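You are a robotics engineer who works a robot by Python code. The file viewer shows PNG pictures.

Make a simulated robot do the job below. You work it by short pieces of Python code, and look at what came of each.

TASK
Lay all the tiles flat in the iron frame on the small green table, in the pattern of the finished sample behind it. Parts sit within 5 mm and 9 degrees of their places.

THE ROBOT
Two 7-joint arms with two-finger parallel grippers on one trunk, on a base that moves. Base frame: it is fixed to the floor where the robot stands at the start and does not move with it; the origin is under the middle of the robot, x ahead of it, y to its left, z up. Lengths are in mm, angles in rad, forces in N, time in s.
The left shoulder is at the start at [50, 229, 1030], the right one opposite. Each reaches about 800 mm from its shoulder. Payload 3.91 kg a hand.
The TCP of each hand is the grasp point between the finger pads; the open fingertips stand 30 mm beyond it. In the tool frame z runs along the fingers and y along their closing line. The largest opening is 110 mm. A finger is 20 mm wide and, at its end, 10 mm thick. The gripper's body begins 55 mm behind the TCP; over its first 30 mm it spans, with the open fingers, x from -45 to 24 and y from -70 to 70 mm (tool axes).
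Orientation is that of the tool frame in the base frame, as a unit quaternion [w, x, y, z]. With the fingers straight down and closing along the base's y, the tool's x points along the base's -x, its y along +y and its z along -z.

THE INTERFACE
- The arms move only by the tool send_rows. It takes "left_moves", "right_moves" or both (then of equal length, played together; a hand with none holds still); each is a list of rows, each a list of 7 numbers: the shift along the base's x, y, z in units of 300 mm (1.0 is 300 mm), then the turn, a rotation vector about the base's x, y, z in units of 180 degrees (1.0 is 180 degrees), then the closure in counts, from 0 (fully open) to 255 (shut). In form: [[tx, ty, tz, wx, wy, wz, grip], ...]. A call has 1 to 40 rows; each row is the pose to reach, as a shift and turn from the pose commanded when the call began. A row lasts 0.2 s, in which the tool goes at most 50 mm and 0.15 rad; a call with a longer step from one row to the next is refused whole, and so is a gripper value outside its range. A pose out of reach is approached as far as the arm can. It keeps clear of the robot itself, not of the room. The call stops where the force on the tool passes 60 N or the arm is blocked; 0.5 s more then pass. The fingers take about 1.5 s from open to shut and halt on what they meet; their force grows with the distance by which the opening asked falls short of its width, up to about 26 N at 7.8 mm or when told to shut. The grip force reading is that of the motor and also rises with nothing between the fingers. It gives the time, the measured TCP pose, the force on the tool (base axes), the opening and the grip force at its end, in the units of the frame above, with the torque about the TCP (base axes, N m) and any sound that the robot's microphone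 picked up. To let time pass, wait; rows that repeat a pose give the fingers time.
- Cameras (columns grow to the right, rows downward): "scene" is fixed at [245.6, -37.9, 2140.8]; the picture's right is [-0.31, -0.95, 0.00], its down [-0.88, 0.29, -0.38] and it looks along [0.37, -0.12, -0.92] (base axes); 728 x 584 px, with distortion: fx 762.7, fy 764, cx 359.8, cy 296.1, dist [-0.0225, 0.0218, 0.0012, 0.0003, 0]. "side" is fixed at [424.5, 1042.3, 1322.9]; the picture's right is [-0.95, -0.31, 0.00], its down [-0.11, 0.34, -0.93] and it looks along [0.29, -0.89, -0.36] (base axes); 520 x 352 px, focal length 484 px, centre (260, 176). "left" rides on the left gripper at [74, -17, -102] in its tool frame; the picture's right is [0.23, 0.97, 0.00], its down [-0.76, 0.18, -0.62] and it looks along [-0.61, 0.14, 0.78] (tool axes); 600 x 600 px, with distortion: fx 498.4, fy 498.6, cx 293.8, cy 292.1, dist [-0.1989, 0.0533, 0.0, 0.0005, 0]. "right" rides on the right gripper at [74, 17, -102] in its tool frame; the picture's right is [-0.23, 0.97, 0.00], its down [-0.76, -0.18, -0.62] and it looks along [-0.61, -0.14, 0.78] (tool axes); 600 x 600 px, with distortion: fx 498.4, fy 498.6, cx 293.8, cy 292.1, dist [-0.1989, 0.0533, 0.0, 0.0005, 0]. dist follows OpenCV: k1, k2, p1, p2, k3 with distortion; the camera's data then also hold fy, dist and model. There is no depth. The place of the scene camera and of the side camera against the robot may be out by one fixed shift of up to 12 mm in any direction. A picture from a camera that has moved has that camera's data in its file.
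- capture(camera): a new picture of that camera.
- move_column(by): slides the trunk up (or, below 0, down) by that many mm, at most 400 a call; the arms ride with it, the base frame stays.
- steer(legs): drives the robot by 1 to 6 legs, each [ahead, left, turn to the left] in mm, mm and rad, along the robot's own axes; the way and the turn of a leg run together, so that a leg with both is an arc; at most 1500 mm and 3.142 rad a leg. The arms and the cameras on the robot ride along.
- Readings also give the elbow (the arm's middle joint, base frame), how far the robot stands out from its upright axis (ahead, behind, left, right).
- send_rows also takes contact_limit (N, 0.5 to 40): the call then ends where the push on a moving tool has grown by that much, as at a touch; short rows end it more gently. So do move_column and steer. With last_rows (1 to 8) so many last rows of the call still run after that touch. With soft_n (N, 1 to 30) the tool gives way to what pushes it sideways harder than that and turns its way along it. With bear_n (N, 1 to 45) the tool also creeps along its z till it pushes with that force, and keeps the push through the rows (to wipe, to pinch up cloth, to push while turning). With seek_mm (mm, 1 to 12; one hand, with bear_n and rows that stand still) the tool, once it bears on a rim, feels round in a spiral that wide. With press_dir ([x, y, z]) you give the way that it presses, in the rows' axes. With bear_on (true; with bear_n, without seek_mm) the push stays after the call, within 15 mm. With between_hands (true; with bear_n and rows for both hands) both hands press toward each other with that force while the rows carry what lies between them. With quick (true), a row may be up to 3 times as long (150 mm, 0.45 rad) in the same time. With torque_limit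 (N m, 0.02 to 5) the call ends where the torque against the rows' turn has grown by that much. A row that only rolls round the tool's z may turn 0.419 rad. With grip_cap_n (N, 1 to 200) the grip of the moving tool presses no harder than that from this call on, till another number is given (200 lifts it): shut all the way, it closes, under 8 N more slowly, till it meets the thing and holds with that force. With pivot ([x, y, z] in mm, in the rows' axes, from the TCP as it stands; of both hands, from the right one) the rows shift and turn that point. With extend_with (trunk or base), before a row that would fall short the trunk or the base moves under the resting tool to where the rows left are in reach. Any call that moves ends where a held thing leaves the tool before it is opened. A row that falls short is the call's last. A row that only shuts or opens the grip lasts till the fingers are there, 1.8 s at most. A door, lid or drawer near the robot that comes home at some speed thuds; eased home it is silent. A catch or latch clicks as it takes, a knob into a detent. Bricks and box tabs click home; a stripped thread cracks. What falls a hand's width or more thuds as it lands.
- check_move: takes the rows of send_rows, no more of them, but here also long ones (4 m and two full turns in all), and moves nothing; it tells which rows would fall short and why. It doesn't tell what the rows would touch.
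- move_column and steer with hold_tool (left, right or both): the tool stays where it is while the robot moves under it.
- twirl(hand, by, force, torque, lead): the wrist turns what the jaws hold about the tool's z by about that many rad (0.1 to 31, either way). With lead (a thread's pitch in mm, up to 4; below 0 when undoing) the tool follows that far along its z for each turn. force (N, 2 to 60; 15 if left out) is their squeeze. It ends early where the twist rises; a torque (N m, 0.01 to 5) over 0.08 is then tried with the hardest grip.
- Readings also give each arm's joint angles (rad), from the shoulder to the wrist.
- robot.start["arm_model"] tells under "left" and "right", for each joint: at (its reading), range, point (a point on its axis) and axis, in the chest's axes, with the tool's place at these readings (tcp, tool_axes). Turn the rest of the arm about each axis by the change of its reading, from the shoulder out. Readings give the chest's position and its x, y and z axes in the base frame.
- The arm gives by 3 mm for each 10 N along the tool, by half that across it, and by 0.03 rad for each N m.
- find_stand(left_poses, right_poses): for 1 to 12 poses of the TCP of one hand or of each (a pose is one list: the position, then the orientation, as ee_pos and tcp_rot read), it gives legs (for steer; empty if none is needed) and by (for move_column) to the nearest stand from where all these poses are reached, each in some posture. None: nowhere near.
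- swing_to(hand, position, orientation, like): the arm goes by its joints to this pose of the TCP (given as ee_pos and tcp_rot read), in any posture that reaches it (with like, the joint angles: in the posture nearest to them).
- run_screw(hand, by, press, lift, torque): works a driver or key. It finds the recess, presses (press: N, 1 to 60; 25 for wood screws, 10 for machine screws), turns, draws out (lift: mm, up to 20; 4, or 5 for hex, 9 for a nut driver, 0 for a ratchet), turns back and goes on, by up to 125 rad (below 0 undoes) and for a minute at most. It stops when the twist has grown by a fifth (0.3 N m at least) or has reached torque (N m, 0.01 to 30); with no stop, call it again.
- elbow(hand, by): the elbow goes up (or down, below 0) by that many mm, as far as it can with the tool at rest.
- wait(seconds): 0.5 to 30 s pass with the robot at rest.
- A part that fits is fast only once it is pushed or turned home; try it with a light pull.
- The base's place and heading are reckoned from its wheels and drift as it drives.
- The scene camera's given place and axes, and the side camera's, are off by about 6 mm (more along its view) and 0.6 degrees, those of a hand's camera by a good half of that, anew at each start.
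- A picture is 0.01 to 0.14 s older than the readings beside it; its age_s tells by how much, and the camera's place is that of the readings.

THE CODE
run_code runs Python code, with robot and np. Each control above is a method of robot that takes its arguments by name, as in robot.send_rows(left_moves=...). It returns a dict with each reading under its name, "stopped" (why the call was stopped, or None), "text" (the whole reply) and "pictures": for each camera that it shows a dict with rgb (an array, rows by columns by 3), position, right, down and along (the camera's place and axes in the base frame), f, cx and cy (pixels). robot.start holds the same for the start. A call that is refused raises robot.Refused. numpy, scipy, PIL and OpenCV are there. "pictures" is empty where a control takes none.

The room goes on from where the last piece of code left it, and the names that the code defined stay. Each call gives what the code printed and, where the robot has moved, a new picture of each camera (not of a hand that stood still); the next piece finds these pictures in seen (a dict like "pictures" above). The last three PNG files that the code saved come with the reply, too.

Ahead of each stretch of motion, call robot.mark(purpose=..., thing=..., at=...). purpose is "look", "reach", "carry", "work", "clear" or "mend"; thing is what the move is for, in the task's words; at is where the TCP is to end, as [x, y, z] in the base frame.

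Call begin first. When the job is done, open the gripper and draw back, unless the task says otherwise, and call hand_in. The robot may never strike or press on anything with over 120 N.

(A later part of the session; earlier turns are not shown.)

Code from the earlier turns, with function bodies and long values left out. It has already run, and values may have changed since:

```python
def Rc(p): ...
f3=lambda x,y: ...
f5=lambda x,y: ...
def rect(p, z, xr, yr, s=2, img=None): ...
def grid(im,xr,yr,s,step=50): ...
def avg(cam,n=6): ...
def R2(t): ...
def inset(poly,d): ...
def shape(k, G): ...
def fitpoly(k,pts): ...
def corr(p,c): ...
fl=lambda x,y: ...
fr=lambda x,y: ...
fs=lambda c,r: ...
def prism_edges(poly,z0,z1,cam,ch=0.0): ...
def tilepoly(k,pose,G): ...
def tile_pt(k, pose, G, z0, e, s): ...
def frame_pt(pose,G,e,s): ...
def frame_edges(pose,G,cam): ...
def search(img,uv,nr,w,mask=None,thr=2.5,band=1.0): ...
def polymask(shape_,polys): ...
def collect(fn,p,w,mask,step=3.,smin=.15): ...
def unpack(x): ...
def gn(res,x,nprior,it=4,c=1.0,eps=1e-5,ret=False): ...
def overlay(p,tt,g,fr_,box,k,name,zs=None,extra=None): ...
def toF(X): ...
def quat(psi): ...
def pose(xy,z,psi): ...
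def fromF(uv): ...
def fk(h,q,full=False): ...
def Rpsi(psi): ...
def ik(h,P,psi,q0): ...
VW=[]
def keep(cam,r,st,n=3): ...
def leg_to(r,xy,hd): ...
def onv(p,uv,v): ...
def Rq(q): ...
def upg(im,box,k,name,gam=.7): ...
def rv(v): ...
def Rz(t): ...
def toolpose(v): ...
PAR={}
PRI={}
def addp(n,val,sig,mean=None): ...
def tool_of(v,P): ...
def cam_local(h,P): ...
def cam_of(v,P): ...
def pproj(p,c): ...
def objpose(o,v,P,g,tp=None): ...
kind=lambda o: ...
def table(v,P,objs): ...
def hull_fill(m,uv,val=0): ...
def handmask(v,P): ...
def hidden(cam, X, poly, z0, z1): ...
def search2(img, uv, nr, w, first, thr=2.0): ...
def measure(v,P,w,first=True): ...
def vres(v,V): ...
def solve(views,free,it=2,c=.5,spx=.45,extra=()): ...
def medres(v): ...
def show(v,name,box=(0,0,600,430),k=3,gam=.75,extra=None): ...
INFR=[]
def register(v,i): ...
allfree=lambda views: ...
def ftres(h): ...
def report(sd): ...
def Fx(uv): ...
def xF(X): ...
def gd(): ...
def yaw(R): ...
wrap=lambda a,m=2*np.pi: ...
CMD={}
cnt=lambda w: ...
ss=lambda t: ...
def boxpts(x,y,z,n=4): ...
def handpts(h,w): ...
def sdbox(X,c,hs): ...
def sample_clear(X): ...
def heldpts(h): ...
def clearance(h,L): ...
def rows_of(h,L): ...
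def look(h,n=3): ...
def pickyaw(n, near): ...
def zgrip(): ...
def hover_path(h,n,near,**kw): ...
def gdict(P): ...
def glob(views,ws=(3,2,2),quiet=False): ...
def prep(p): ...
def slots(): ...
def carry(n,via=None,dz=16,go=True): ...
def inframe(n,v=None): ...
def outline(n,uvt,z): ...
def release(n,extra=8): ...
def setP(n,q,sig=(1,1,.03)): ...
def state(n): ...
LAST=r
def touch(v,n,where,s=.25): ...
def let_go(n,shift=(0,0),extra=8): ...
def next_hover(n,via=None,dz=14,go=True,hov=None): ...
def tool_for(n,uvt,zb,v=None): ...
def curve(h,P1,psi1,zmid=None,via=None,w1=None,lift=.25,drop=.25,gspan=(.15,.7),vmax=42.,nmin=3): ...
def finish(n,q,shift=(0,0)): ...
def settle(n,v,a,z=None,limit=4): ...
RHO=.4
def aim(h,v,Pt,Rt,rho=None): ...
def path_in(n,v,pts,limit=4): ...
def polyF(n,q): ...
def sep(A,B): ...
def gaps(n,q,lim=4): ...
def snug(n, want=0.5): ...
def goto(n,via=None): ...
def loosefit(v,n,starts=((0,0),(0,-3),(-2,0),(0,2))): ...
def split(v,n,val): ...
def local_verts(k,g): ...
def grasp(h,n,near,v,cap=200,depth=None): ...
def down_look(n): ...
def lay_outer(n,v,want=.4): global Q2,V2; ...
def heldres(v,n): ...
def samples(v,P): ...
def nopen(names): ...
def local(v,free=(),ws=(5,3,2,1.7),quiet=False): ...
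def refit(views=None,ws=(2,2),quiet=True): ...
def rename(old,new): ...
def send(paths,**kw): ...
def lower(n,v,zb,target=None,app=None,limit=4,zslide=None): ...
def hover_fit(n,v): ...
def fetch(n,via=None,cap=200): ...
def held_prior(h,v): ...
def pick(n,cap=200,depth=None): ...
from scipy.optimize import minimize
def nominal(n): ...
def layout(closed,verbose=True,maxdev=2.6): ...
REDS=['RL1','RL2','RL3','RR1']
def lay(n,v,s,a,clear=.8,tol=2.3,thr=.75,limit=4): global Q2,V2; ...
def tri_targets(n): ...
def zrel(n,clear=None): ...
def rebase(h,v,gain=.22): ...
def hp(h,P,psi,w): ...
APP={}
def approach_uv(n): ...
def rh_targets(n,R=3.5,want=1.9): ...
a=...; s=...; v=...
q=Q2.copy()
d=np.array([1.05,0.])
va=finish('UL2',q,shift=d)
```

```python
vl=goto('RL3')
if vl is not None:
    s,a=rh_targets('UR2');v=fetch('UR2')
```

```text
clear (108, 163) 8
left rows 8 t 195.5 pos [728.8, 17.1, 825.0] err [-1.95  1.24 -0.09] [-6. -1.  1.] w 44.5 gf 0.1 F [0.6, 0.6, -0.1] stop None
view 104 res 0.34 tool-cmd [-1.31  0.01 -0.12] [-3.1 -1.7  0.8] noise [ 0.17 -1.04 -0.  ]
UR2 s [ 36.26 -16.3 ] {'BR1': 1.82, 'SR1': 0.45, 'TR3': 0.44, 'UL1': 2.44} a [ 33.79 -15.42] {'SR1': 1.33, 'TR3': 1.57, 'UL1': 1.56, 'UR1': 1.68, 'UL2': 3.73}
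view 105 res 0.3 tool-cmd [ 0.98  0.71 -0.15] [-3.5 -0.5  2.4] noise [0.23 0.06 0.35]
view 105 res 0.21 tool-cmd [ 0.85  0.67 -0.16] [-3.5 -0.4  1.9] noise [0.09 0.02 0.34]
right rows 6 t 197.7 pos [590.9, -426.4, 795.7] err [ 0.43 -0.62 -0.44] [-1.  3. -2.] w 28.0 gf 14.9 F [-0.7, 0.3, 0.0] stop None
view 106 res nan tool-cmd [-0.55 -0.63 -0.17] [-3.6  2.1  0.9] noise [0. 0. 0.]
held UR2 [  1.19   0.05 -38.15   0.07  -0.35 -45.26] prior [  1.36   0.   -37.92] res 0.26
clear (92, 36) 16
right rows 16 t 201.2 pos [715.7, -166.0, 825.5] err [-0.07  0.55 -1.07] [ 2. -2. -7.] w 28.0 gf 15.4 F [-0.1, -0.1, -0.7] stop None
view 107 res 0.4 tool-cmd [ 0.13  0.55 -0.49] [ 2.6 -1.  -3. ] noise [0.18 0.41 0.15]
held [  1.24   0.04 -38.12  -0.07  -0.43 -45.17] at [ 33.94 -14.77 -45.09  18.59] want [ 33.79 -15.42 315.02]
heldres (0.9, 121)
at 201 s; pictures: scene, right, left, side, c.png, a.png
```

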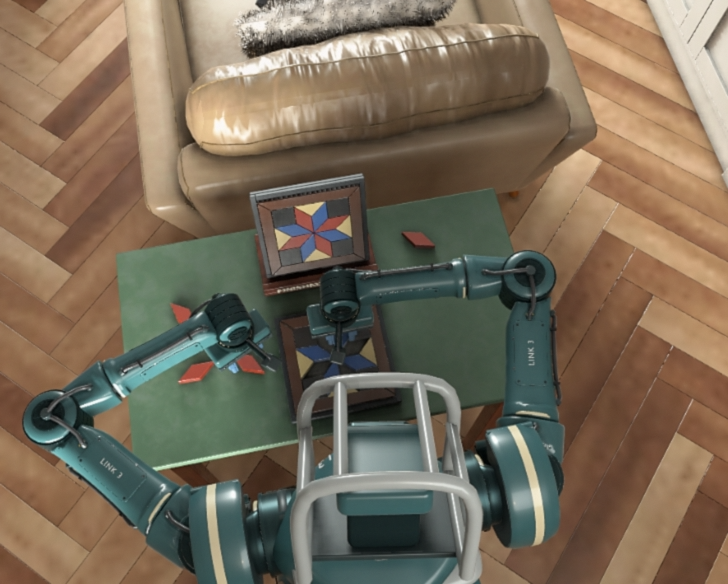

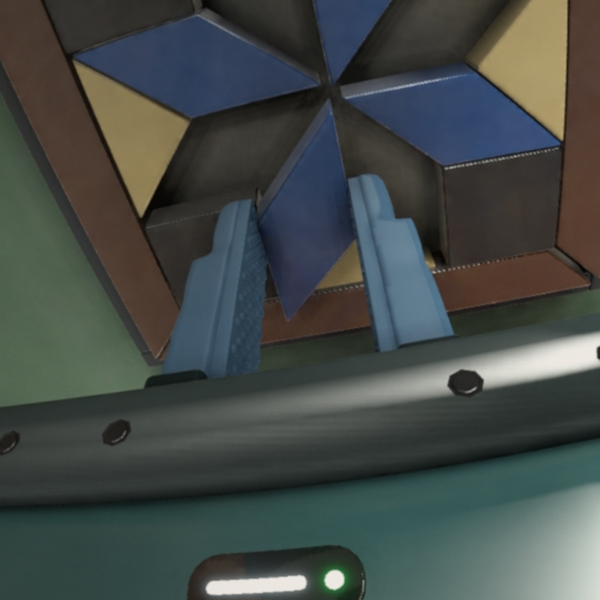

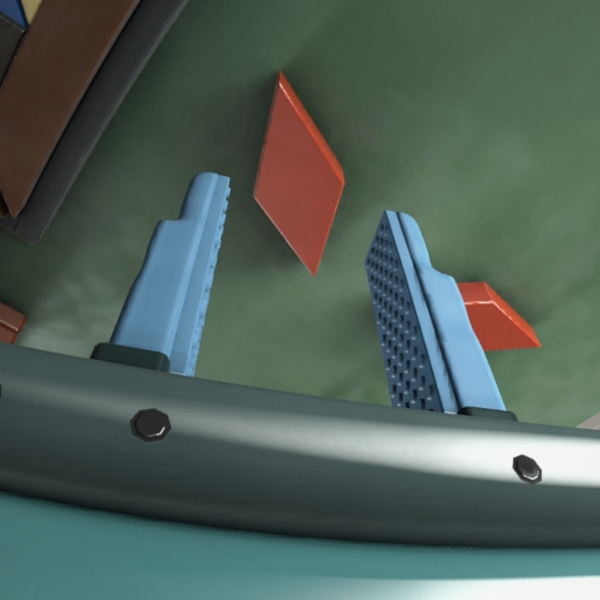

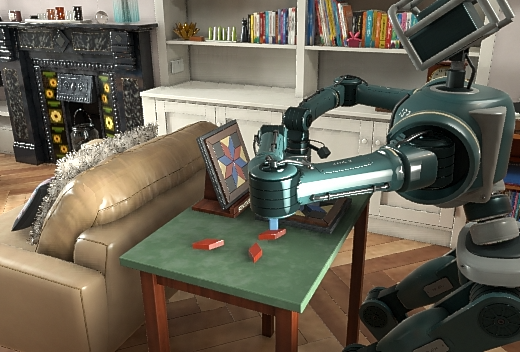

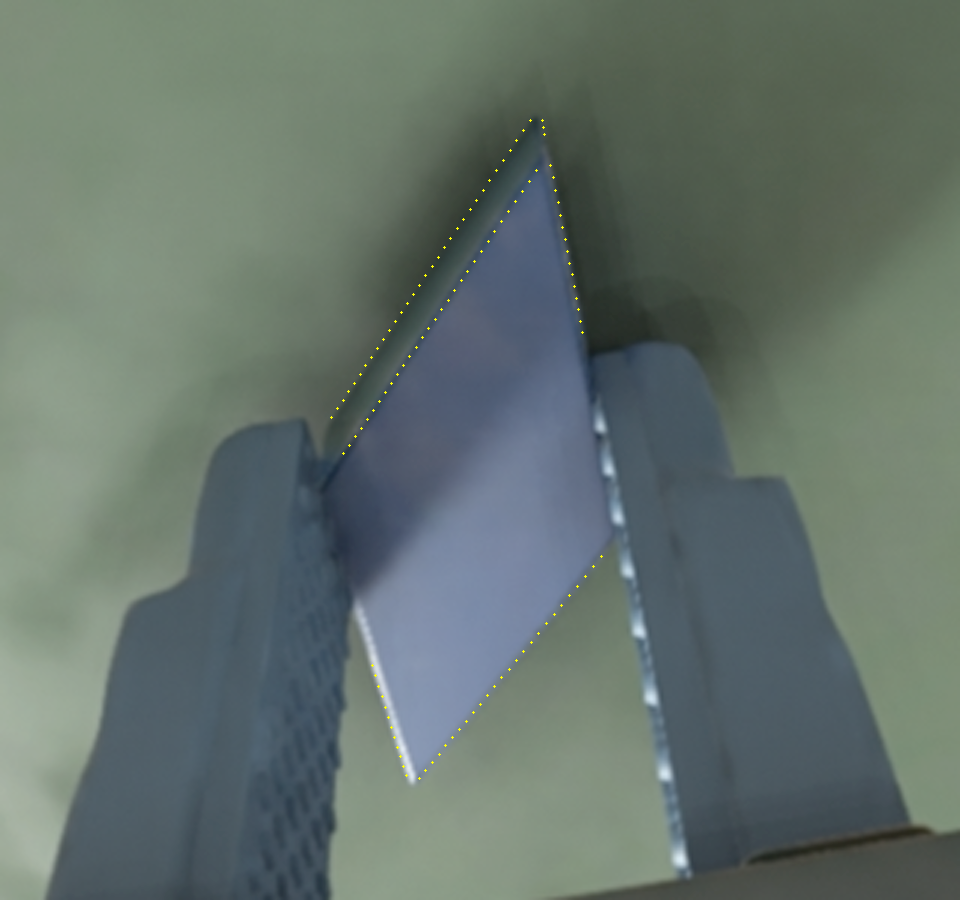

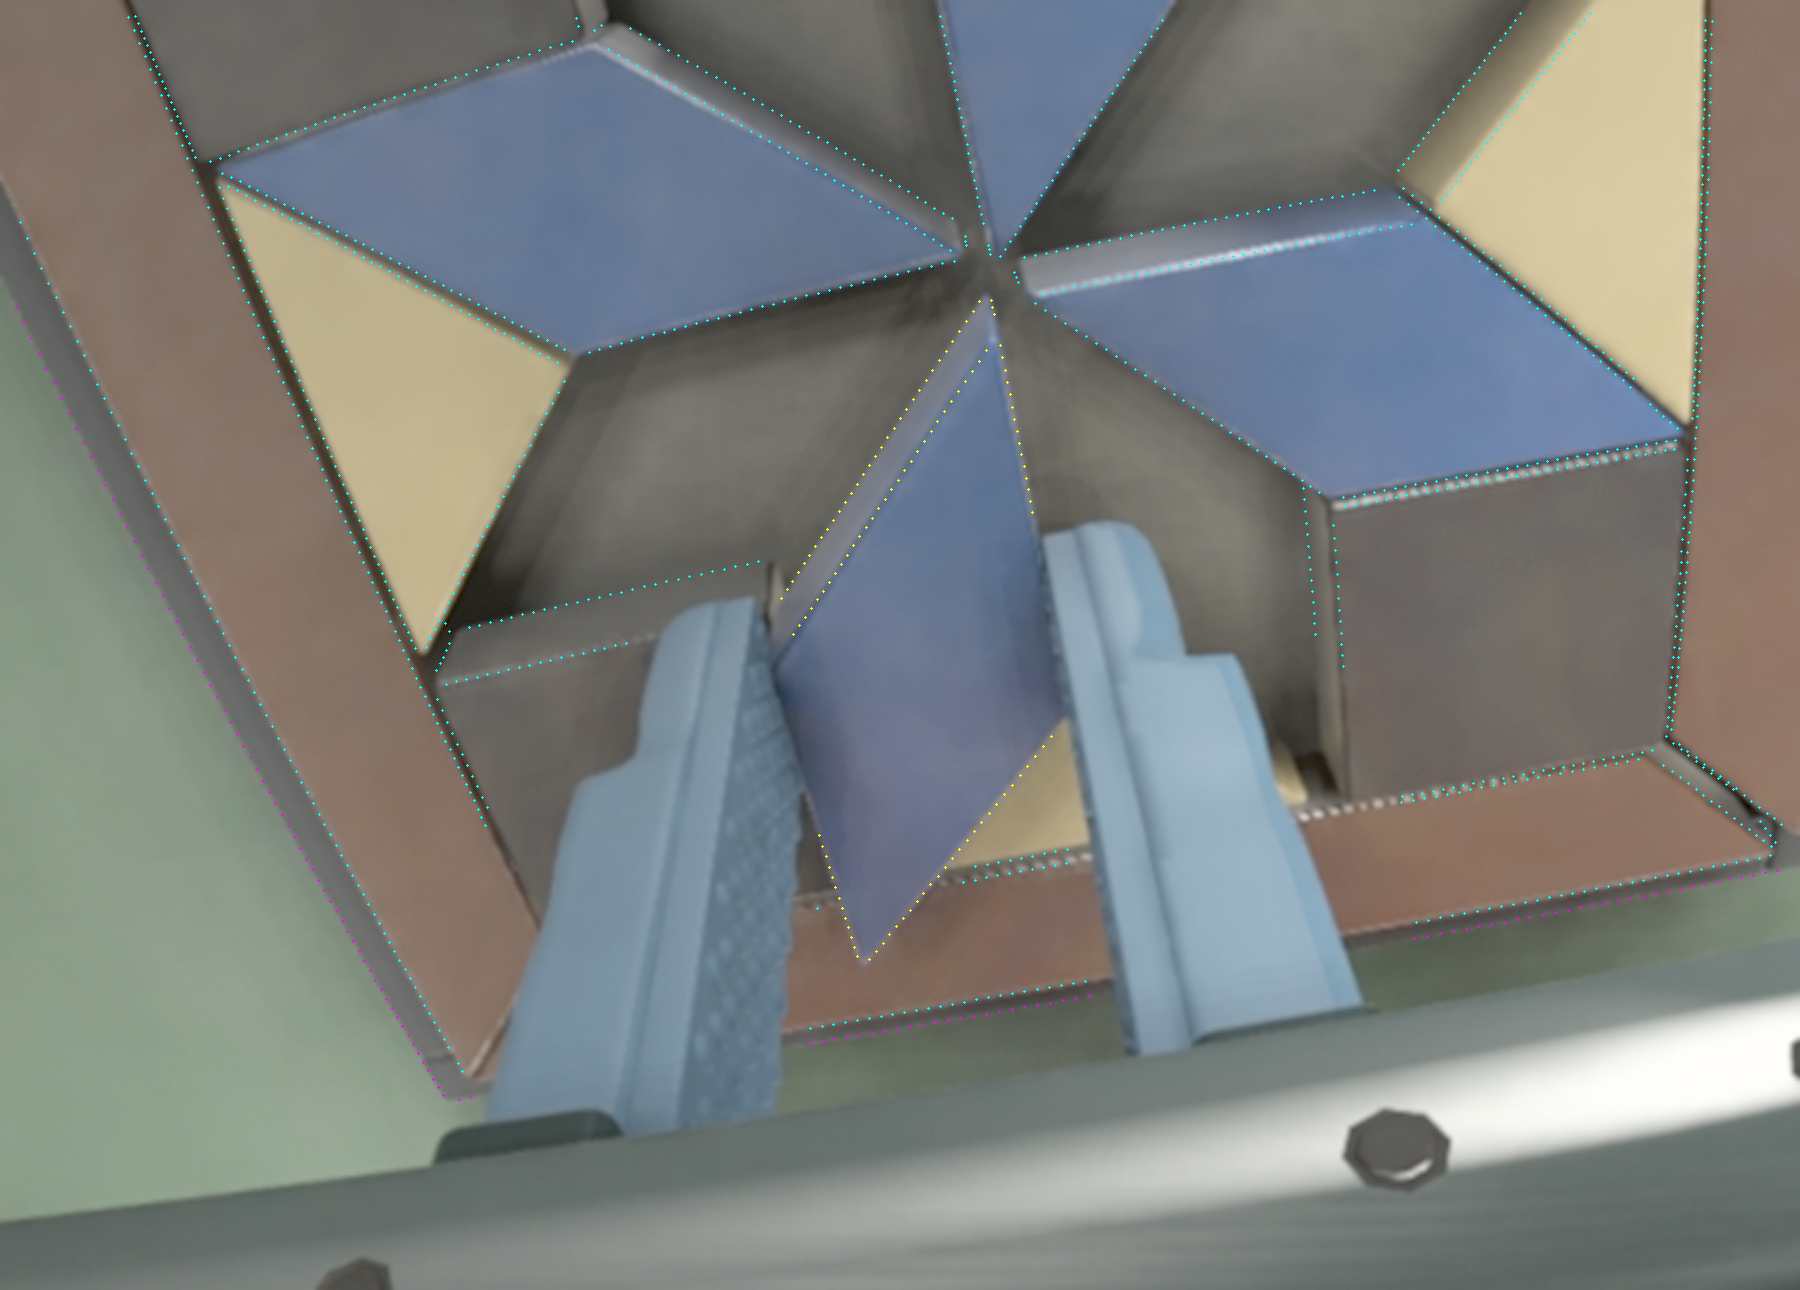

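```python
def moved(n,sig=(1,1,.02)):
    # views so far keep the old place of tile n; later views get a new one
    o='P_'+n;o2='P_%s_%d'%(n,len(VW));PAR[o2]=PAR[o].copy();PRI[o2]=(PRI[o][0].copy(),PRI[o][1].copy())
    for v_ in VW:
        if o in v_['objs']: v_['objs'][v_['objs'].index(o)]=o2
    PRI[o]=(PAR[o].copy(),np.array(sig,float))
s2=np.array([37.4,-16.45,s[2]]);va=lay('UR2',v,s2,a)
```

```text
target [ 37.4  -16.45] {'BR1': 0.69, 'SR1': 0.3, 'TR3': -0.26, 'UL1': 2.6} approach [ 33.79 -15.42] {'SR1': 1.33, 'TR3': 1.57, 'UL1': 1.56, 'UR1': 1.68, 'UL2': 3.73}
right rows 8 t 203.0 pos [717.9, -167.7, 815.3] err [-1.21  0.54  0.13] [ 1. -2. -6.] w 28.0 gf 14.8 F [0.2, -0.2, 0.4] stop None
view 108 res 0.4 tool-cmd [-0.76  0.74 -0.  ] [ 2.9  0.2 -2. ] noise [ 0.07 -0.49 -0.47]
down [ 36.52 -15.96 -45.15   7.79] (0.88, 121) torque [0.0, -0.02, 0.0]
gaps {'BR1': 1.6, 'SR1': 0.72, 'TR3': 0.08, 'UL1': 2.02} zb 7.5
right rows 3 t 203.9 pos [719.6, -168.8, 815.1] err [-0.16 -0.14 -0.07] [3. 0. 1.] w 36.9 gf 0.0 F [0.1, 0.6, 0.2] stop None
view 109 res 0.39 tool-cmd [-0.7  -0.09 -0.19] [ 3.6 -0.1 -0.8] noise [0.1  0.43 0.16]
UR2 [ 37.  -16.4] off [ 0.1 -1.1] -0.6 deg
gaps {'BR1': 1.22, 'SR1': 0.03, 'TR3': -0.01, 'UL1': 2.19}
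at 204 s; pictures: scene, right, side, b.png
```

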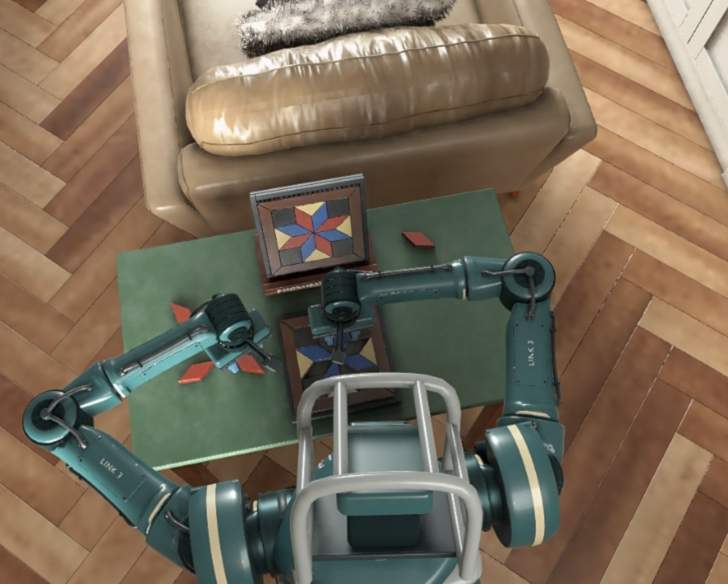

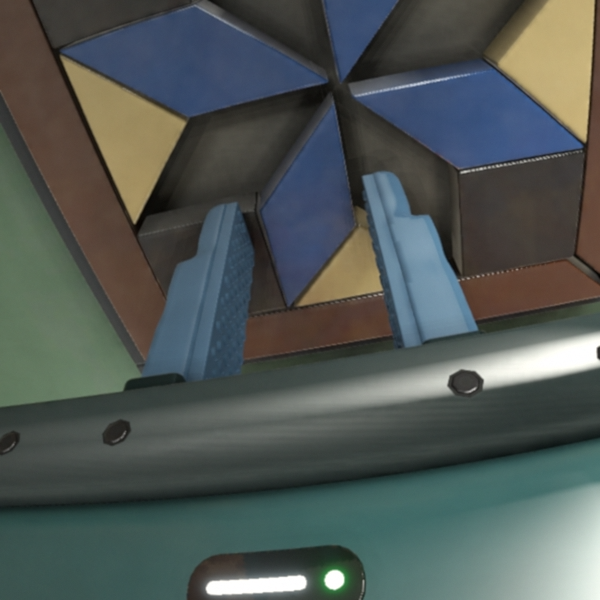

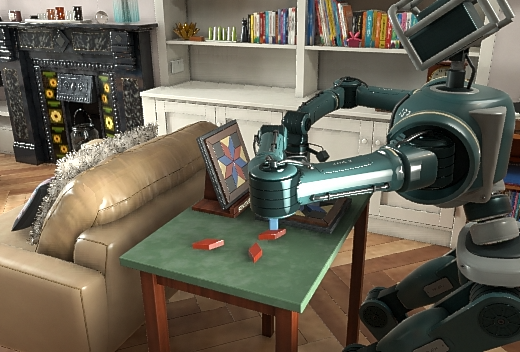

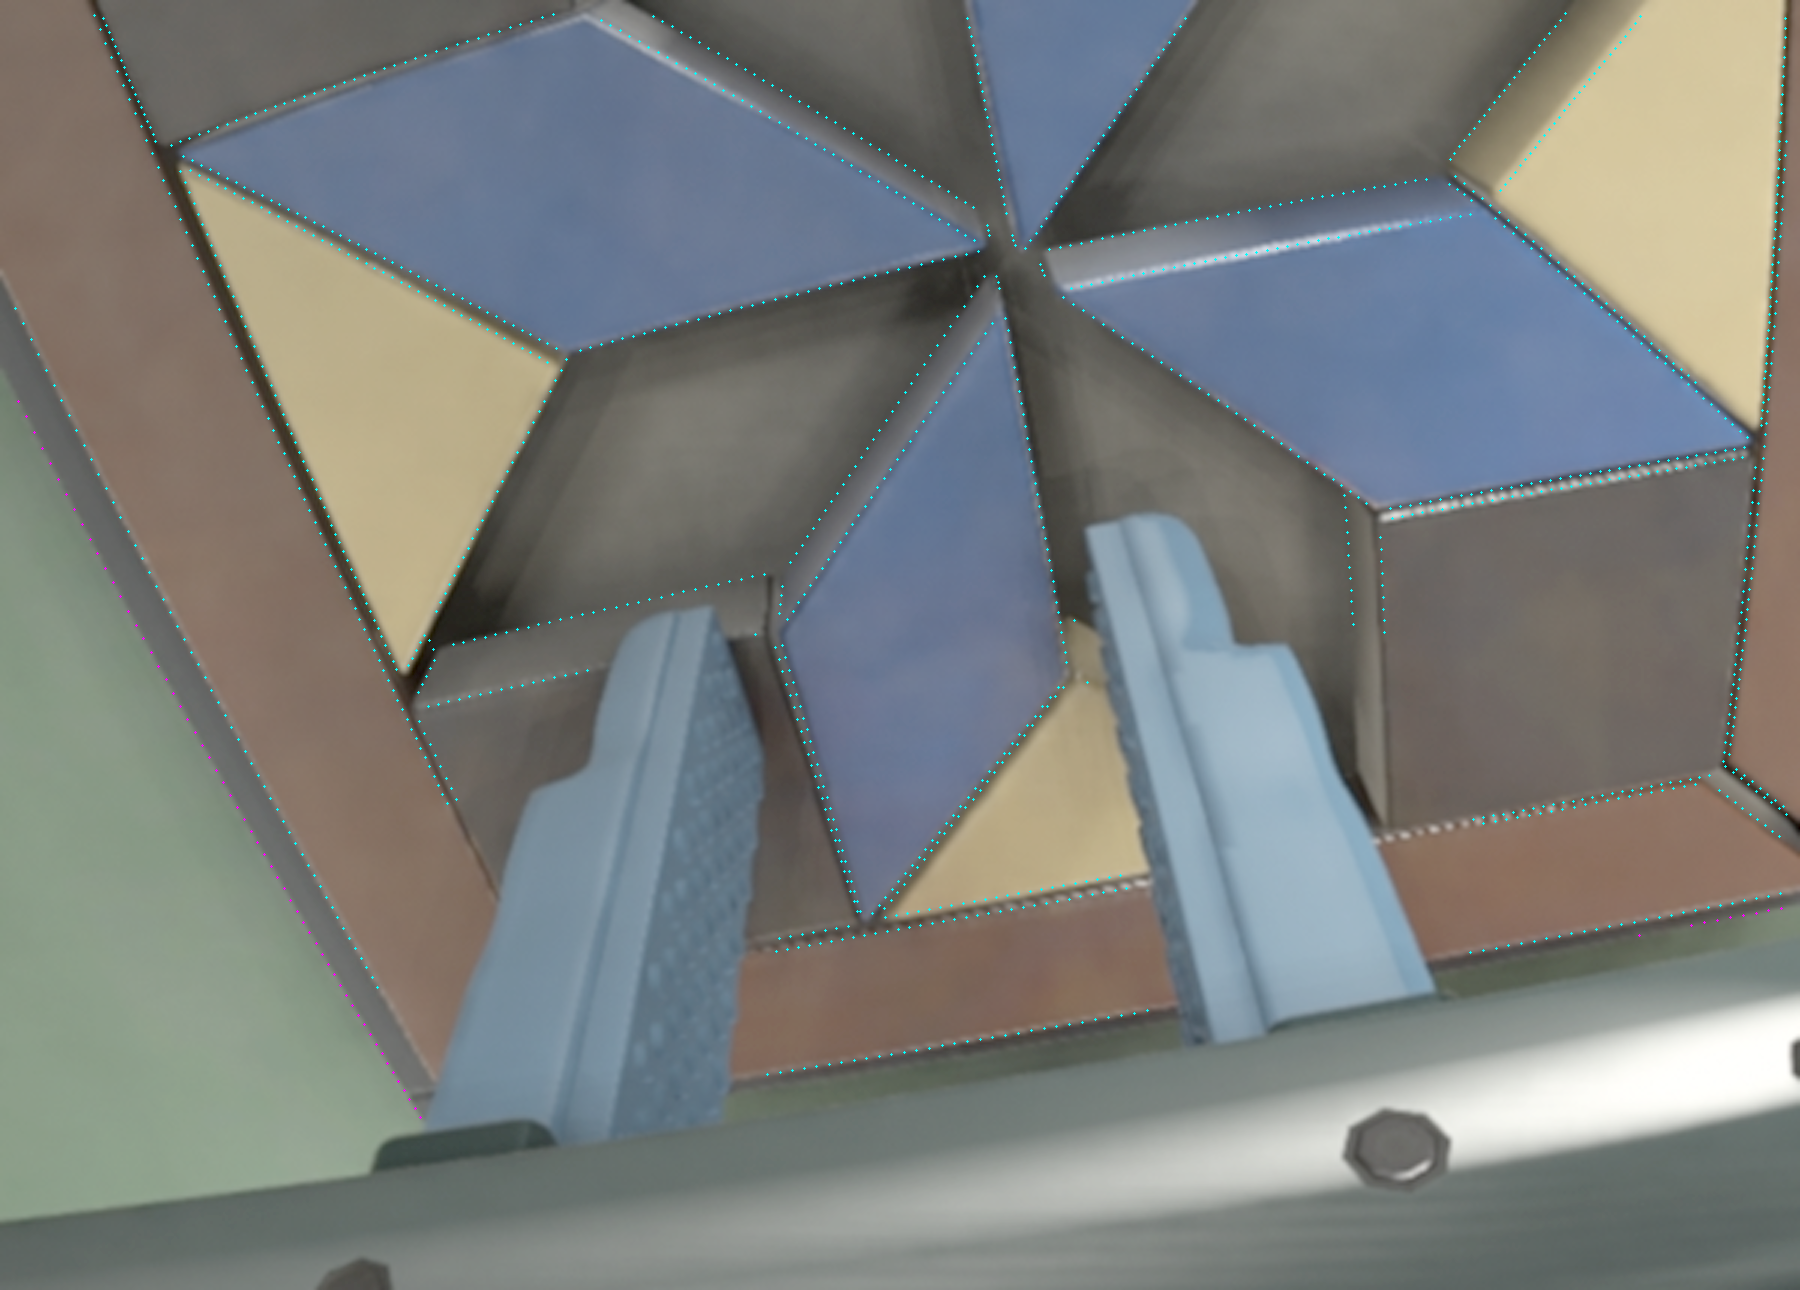

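```python
moved('TR3',(.5,.5,.01));va['objs'][[i for i,o in enumerate(va['objs']) if o.startswith('P_TR3')][0]]='P_TR3'
local(va,['P_TR3','P_UR2'],ws=(2.2,1.8,1.6))
refit(quiet=True)
def hole(n,verbose=True):
    s=nominal(n);fix=[polyF(m,inframe(m)) for m in INFR];fix=[f for f in fix if sep(polyF(n,s),f)<7]
    def f(x): return np.sum(np.exp(-np.array([sep(polyF(n,s+x*[1,1,.03]),B) for B in fix])/.4))
    x=minimize(lambda x:np.log(f(x)),np.array([.3,.3,.1]),method='Nelder-Mead',options=dict(xatol=1e-3,fatol=1e-5,initial_simplex=np.r_[np.zeros((1,3)),np.eye(3)*.6])).x;q=s+x*[1,1,.03]
    if verbose: print(n,q[:2],'dev',x[:2],round(np.degrees(x[2]*.03),2),gaps(n,q))
    APP[n]=q.copy();return q
for n in REDS: hole(n)
```

```text
view 109 res 0.37 tool-cmd [-0.69 -0.09 -0.2 ] [ 3.5 -0.2 -0.7] noise [0.11 0.43 0.14]
BR2 [  0.3 -83.6] off [ 0.3 -0.4] -0.0 deg
BL1 [-0.8 83.5] off [-0.8  0.3] -0.1 deg
BR1 [83.5 -1. ] off [ 0.3 -1. ] -0.1 deg
BL2 [-83.4  -0.3] off [-0.2 -0.3] -0.0 deg
SR1 [ 51.1 -51.8] off [-0.5 -0.1] -0.1 deg
SL1 [52.1 52. ] off [0.5 0.4] 0.1 deg
SR2 [-52.  -52.3] off [-0.4 -0.6] 0.2 deg
SL2 [-50.3  50.6] off [ 1.4 -1.1] 0.3 deg
TR2 [ -1.4 -57.6] off [-1.4  0.3] -0.4 deg
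TL1 [-58.2   1.7] off [-0.4  1.7] -0.3 deg
TR3 [57.3 -1.7] off [-0.6 -1.7] -0.1 deg
TR1 [ 1.1 58.5] off [1.1 0.6] 0.2 deg
UL1 [-36.4  15.1] off [ 0.6 -0.2] 0.2 deg
UR1 [-17.  -36.7] off [-1.7  0.2] 0.7 deg
UL2 [16.4 37.8] off [1.  0.9] 0.2 deg
UR2 [ 37.3 -16.4] off [ 0.4 -1.1] -0.6 deg
RL1 [36.37 14.76] dev [ 0.52 -0.08] 0.16 {'BR1': 1.92, 'SL1': 2.22, 'TR3': 1.79, 'UL1': 2.46, 'UL2': 1.55, 'UR2': 1.77}
RL2 [-13.86  35.99] dev [0.99 0.14] 0.16 {'BL1': 2.3, 'SL2': 1.34, 'TR1': 1.86, 'UL1': 1.76, 'UL2': 1.32, 'UR2': 2.67}
RL3 [-37.34 -15.08] dev [-1.49 -0.23] 0.72 {'BL2': 0.97, 'SR2': 1.84, 'TL1': 1.92, 'UL1': 0.93, 'UR1': 0.8}
RR1 [ 14.12 -36.17] dev [-0.73 -0.32] -0.37 {'BR2': 2.0, 'SR1': 2.02, 'TR2': 1.49, 'UL1': 1.94, 'UR1': 2.08, 'UR2': 1.52}
at 204 s; pictures: none, as the robot has not moved
```

```python
def fetch(n,via=None,cap=200,depth=None):
    v1,ok=pick(n,cap=cap,depth=depth);show(v1,'c.png',(150,60,470,360),3)
    if not ok or medres(v1)>.6: print('CHECK pick');return None
    v=carry(n,via=via)
    if v is None or LAST['stopped']: return None
    hover_fit(n,v);print('heldres',heldres(v,n),'gaps',gaps(n,inframe(n,v)));show(v,'a.png',gam=.6)
    return v
rebase('right',va)
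vr=goto('RR1',via=(60,-200))
if vr is not None:
    s=hole('RL3');v=fetch('RL3',depth=7)
```

```text
clear (19, 38) 14
right rows 14 t 207.1 pos [880.3, -381.4, 826.2] err [-0.06  0.3   1.11] [ 2. -2. -7.] w 44.9 gf 0.0 F [0.1, -0.3, 0.7] stop None
view 110 res 0.28 tool-cmd [0.13 0.39 1.19] [ 1.9 -3.7 -6.8] noise [ 0.32 -0.09  0.18]
RL3 [-37.34 -15.08] dev [-1.49 -0.23] 0.72 {'BL2': 0.97, 'SR2': 1.84, 'TL1': 1.92, 'UL1': 0.93, 'UR1': 0.8}
view 111 res 0.4 tool-cmd [-0.93  0.09 -0.1 ] [-2.1 -1.3  0.8] noise [ 0.2  -0.97  0.04]
view 111 res 0.31 tool-cmd [-1.13  0.26  0.09] [-2.9 -1.6  0.2] noise [ 0.01 -0.79  0.23]
left rows 6 t 208.9 pos [730.5, 15.8, 795.2] err [-0.49 -0.29  0.15] [-5. -0.  3.] w 28.1 gf 15.2 F [0.4, 0.4, -0.7] stop None
view 112 res 0.53 tool-cmd [-0.24 -0.55 -0.21] [-2.4 -0.7  3.4] noise [0.21 0.29 0.83]
held RL3 [   0.07    0.08  -36.7     0.07    0.02 -180.15] prior [  0.1    0.   -36.77] res 0.4
clear (94, 171) 11
left rows 11 t 211.4 pos [645.2, -158.4, 825.3] err [-1.   -0.04  0.17] [-0. -2.  1.] w 28.1 gf 15.3 F [-0.1, -0.6, -0.7] stop None
view 113 res 0.29 tool-cmd [ 0.32 -0.46 -0.98] [ 0.6 -1.9  1.2] noise [ 0.1   0.26 -0.57]
held [   0.07    0.01  -36.65   -0.05   -0.09 -180.15] at [-36.89 -15.53 180.8   18.1 ] want [-37.34 -15.08 180.74]
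heldres (0.97, 127) gaps {'BL2': 1.43, 'SR2': 1.34, 'TL1': 2.55, 'UL1': 1.35, 'UR1': 0.16}
at 211 s; pictures: scene, right, left, side, c.png, a.png
```

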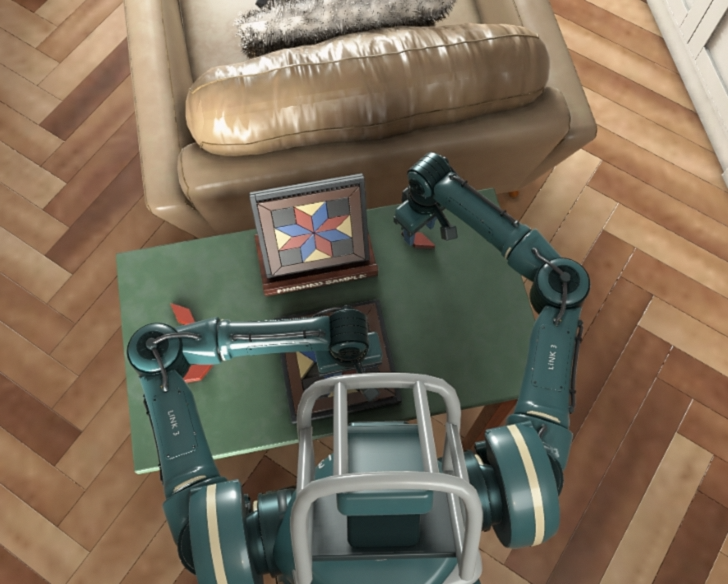

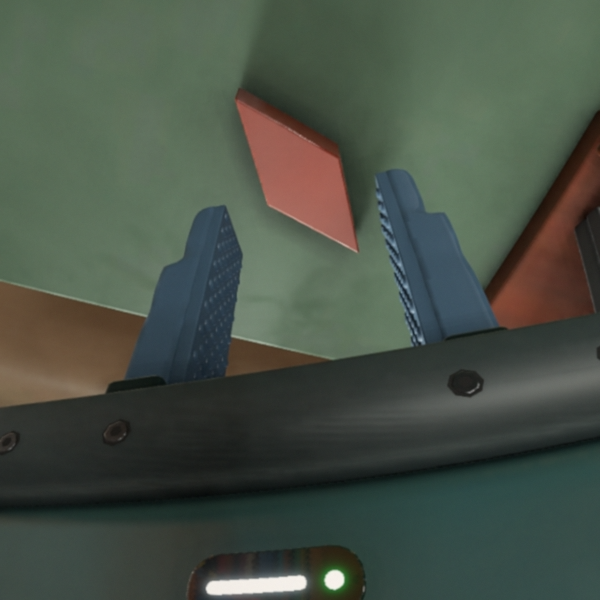

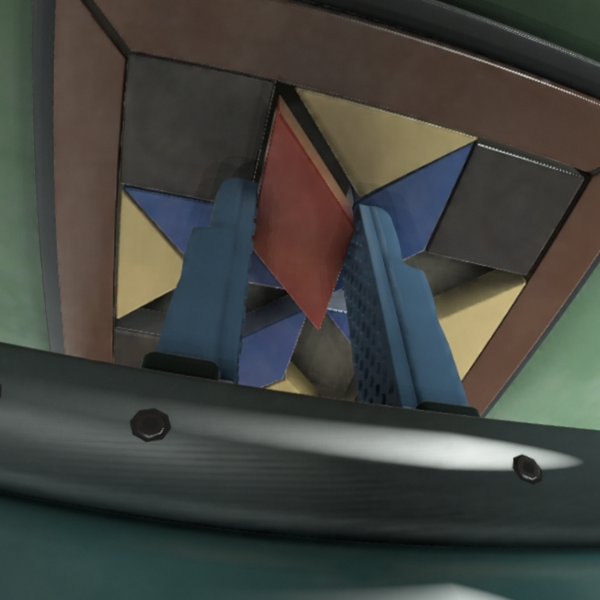

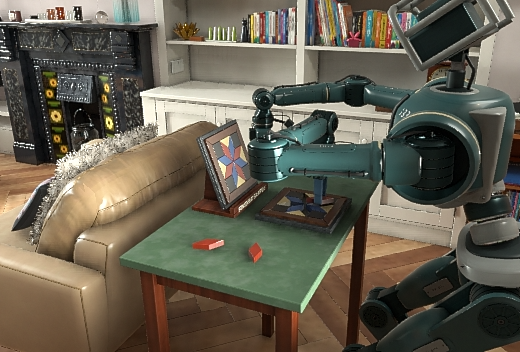

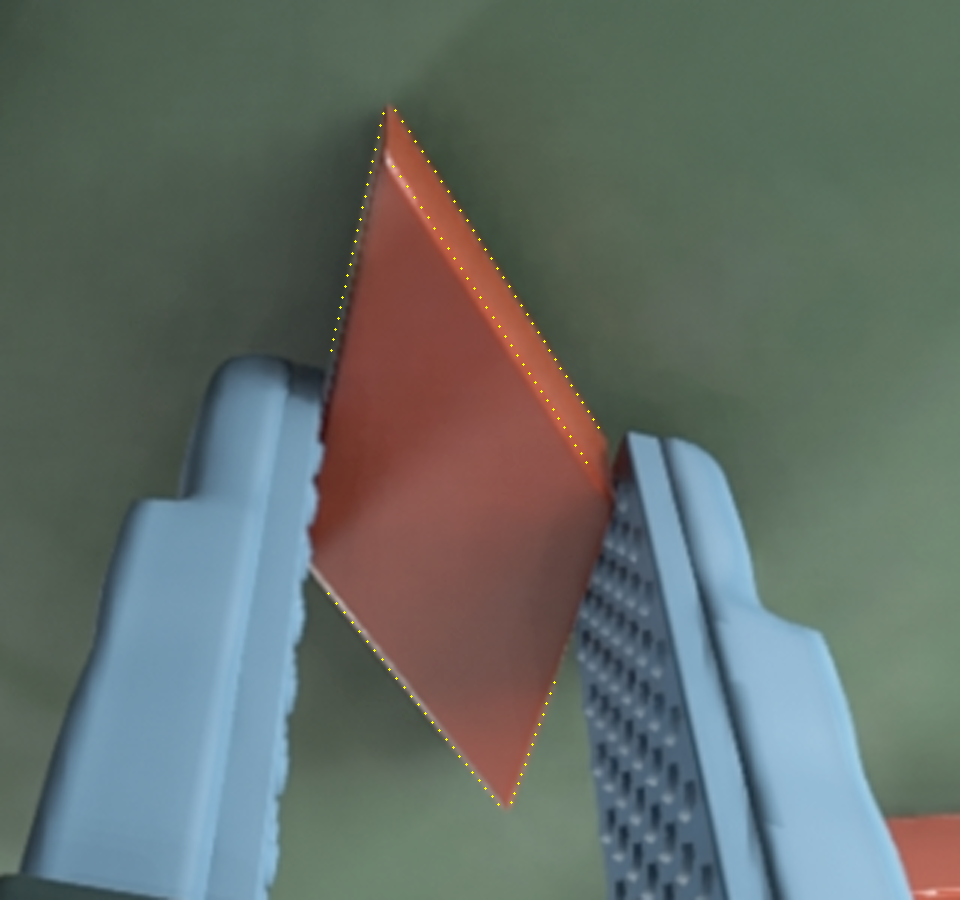

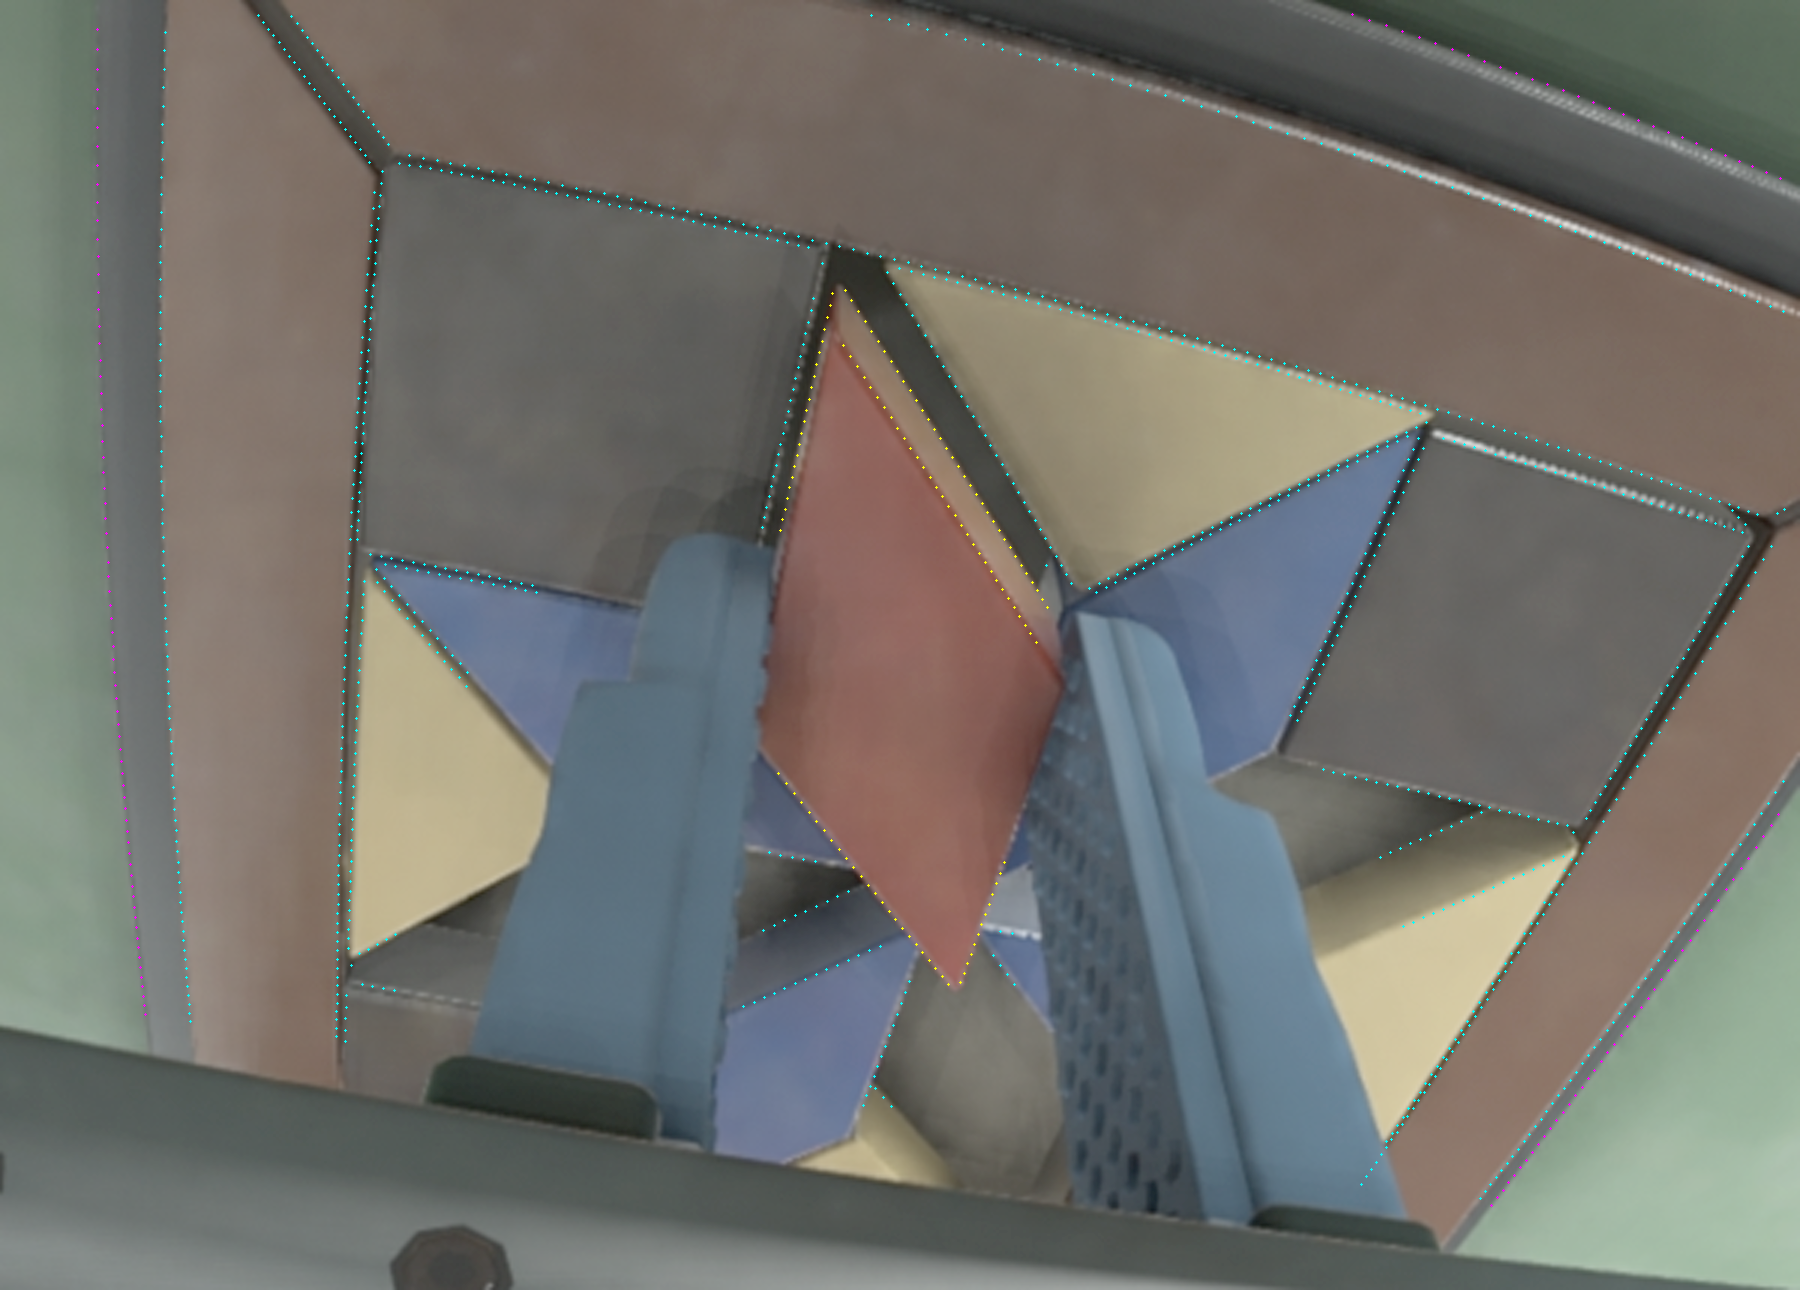

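```python
s[0]-=.15;v=settle('RL3',v,s);print(gaps('RL3',inframe('RL3',v)),heldres(v,'RL3'));show(v,'a.png',gam=.6)
```

```text
left rows 3 t 212.2 pos [646.7, -157.0, 823.6] err [0.82 1.16 1.51] [-0. -2.  1.] w 28.1 gf 15.1 F [-0.4, 0.1, -0.9] stop None
view 114 res 0.3 tool-cmd [-0.13  0.97  0.22] [ 0.6 -1.1  1.4] noise [-1.44  1.05 -0.53]
settled [-37.86 -14.   180.77  16.25] want [-37.49 -15.08 180.74]
{'BL2': 0.45, 'SR2': 2.89, 'TL1': 0.78, 'UL1': -0.16, 'UR1': 1.92} (0.98, 126)
at 212 s; pictures: scene, side, a.png
```

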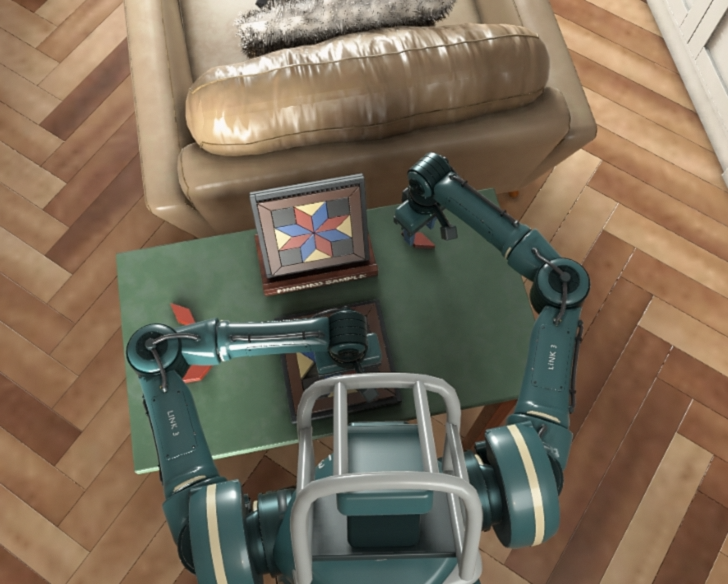

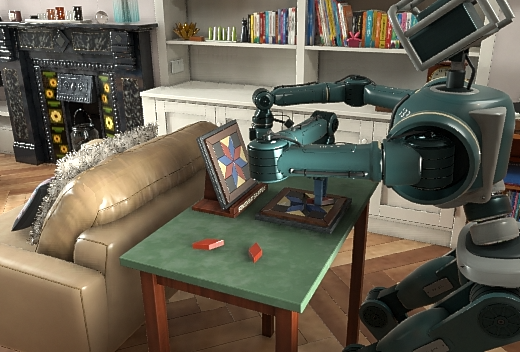

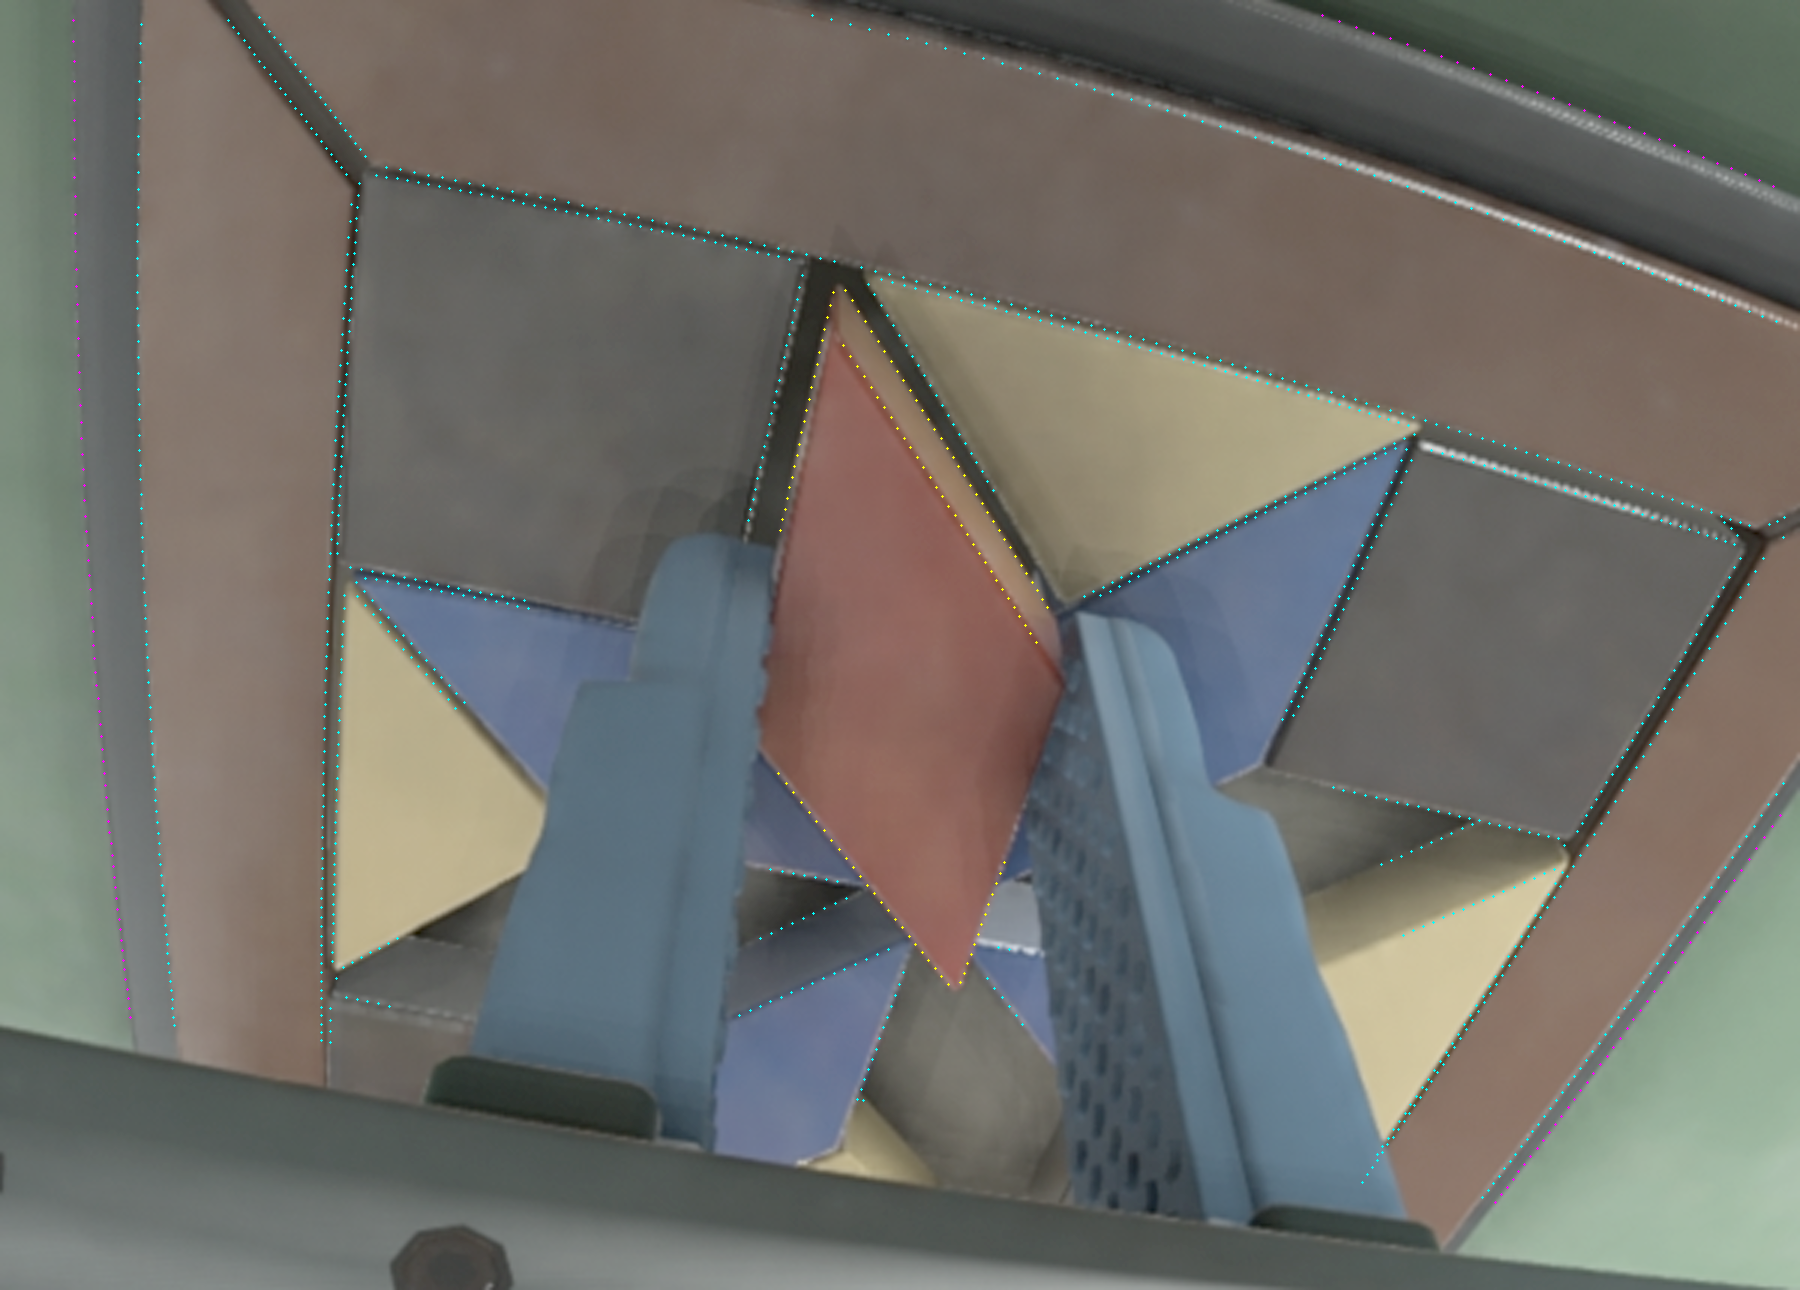

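```python
print('RHO',RHO)
n='RL3';zb=zrel(n);Pt,Rt=tool_for(n,s,800,v);P1,d=aim('left',v,Pt,Rt);print('dcmd',R2(-PAR['F'][2])@(P1-CMD['left'][0])[:2],zb)
r=path_in(n,v,[(s,z) for z in (15.6,14.8,13.5,11.5,zb+1,zb,zb)],limit=3)
V2,Q2=down_look(n);print(gaps(n,Q2));show(V2,'c.png',gam=.6)
```

```text
RHO 0.4
dcmd [ 0.26 -0.63] 8.975749105217647
left rows 7 t 213.8 pos [645.7, -159.6, 815.0] err [-0.35 -1.    0.04] [-0. -1.  1.] w 28.1 gf 15.1 F [-0.6, -0.2, 0.3] stop None
view 115 res 0.34 tool-cmd [-0.38 -0.07 -0.26] [ 0.3 -1.3  1.1] noise [ 0.62  0.79 -0.23]
down [-37.74 -15.43 180.84   8.74] (1.0, 126) torque [0.0, -0.03, 0.0]
{'BL2': 0.59, 'SR2': 1.42, 'TL1': 1.88, 'UL1': 1.23, 'UR1': 0.83}
at 214 s; pictures: scene, left, side, c.png
```

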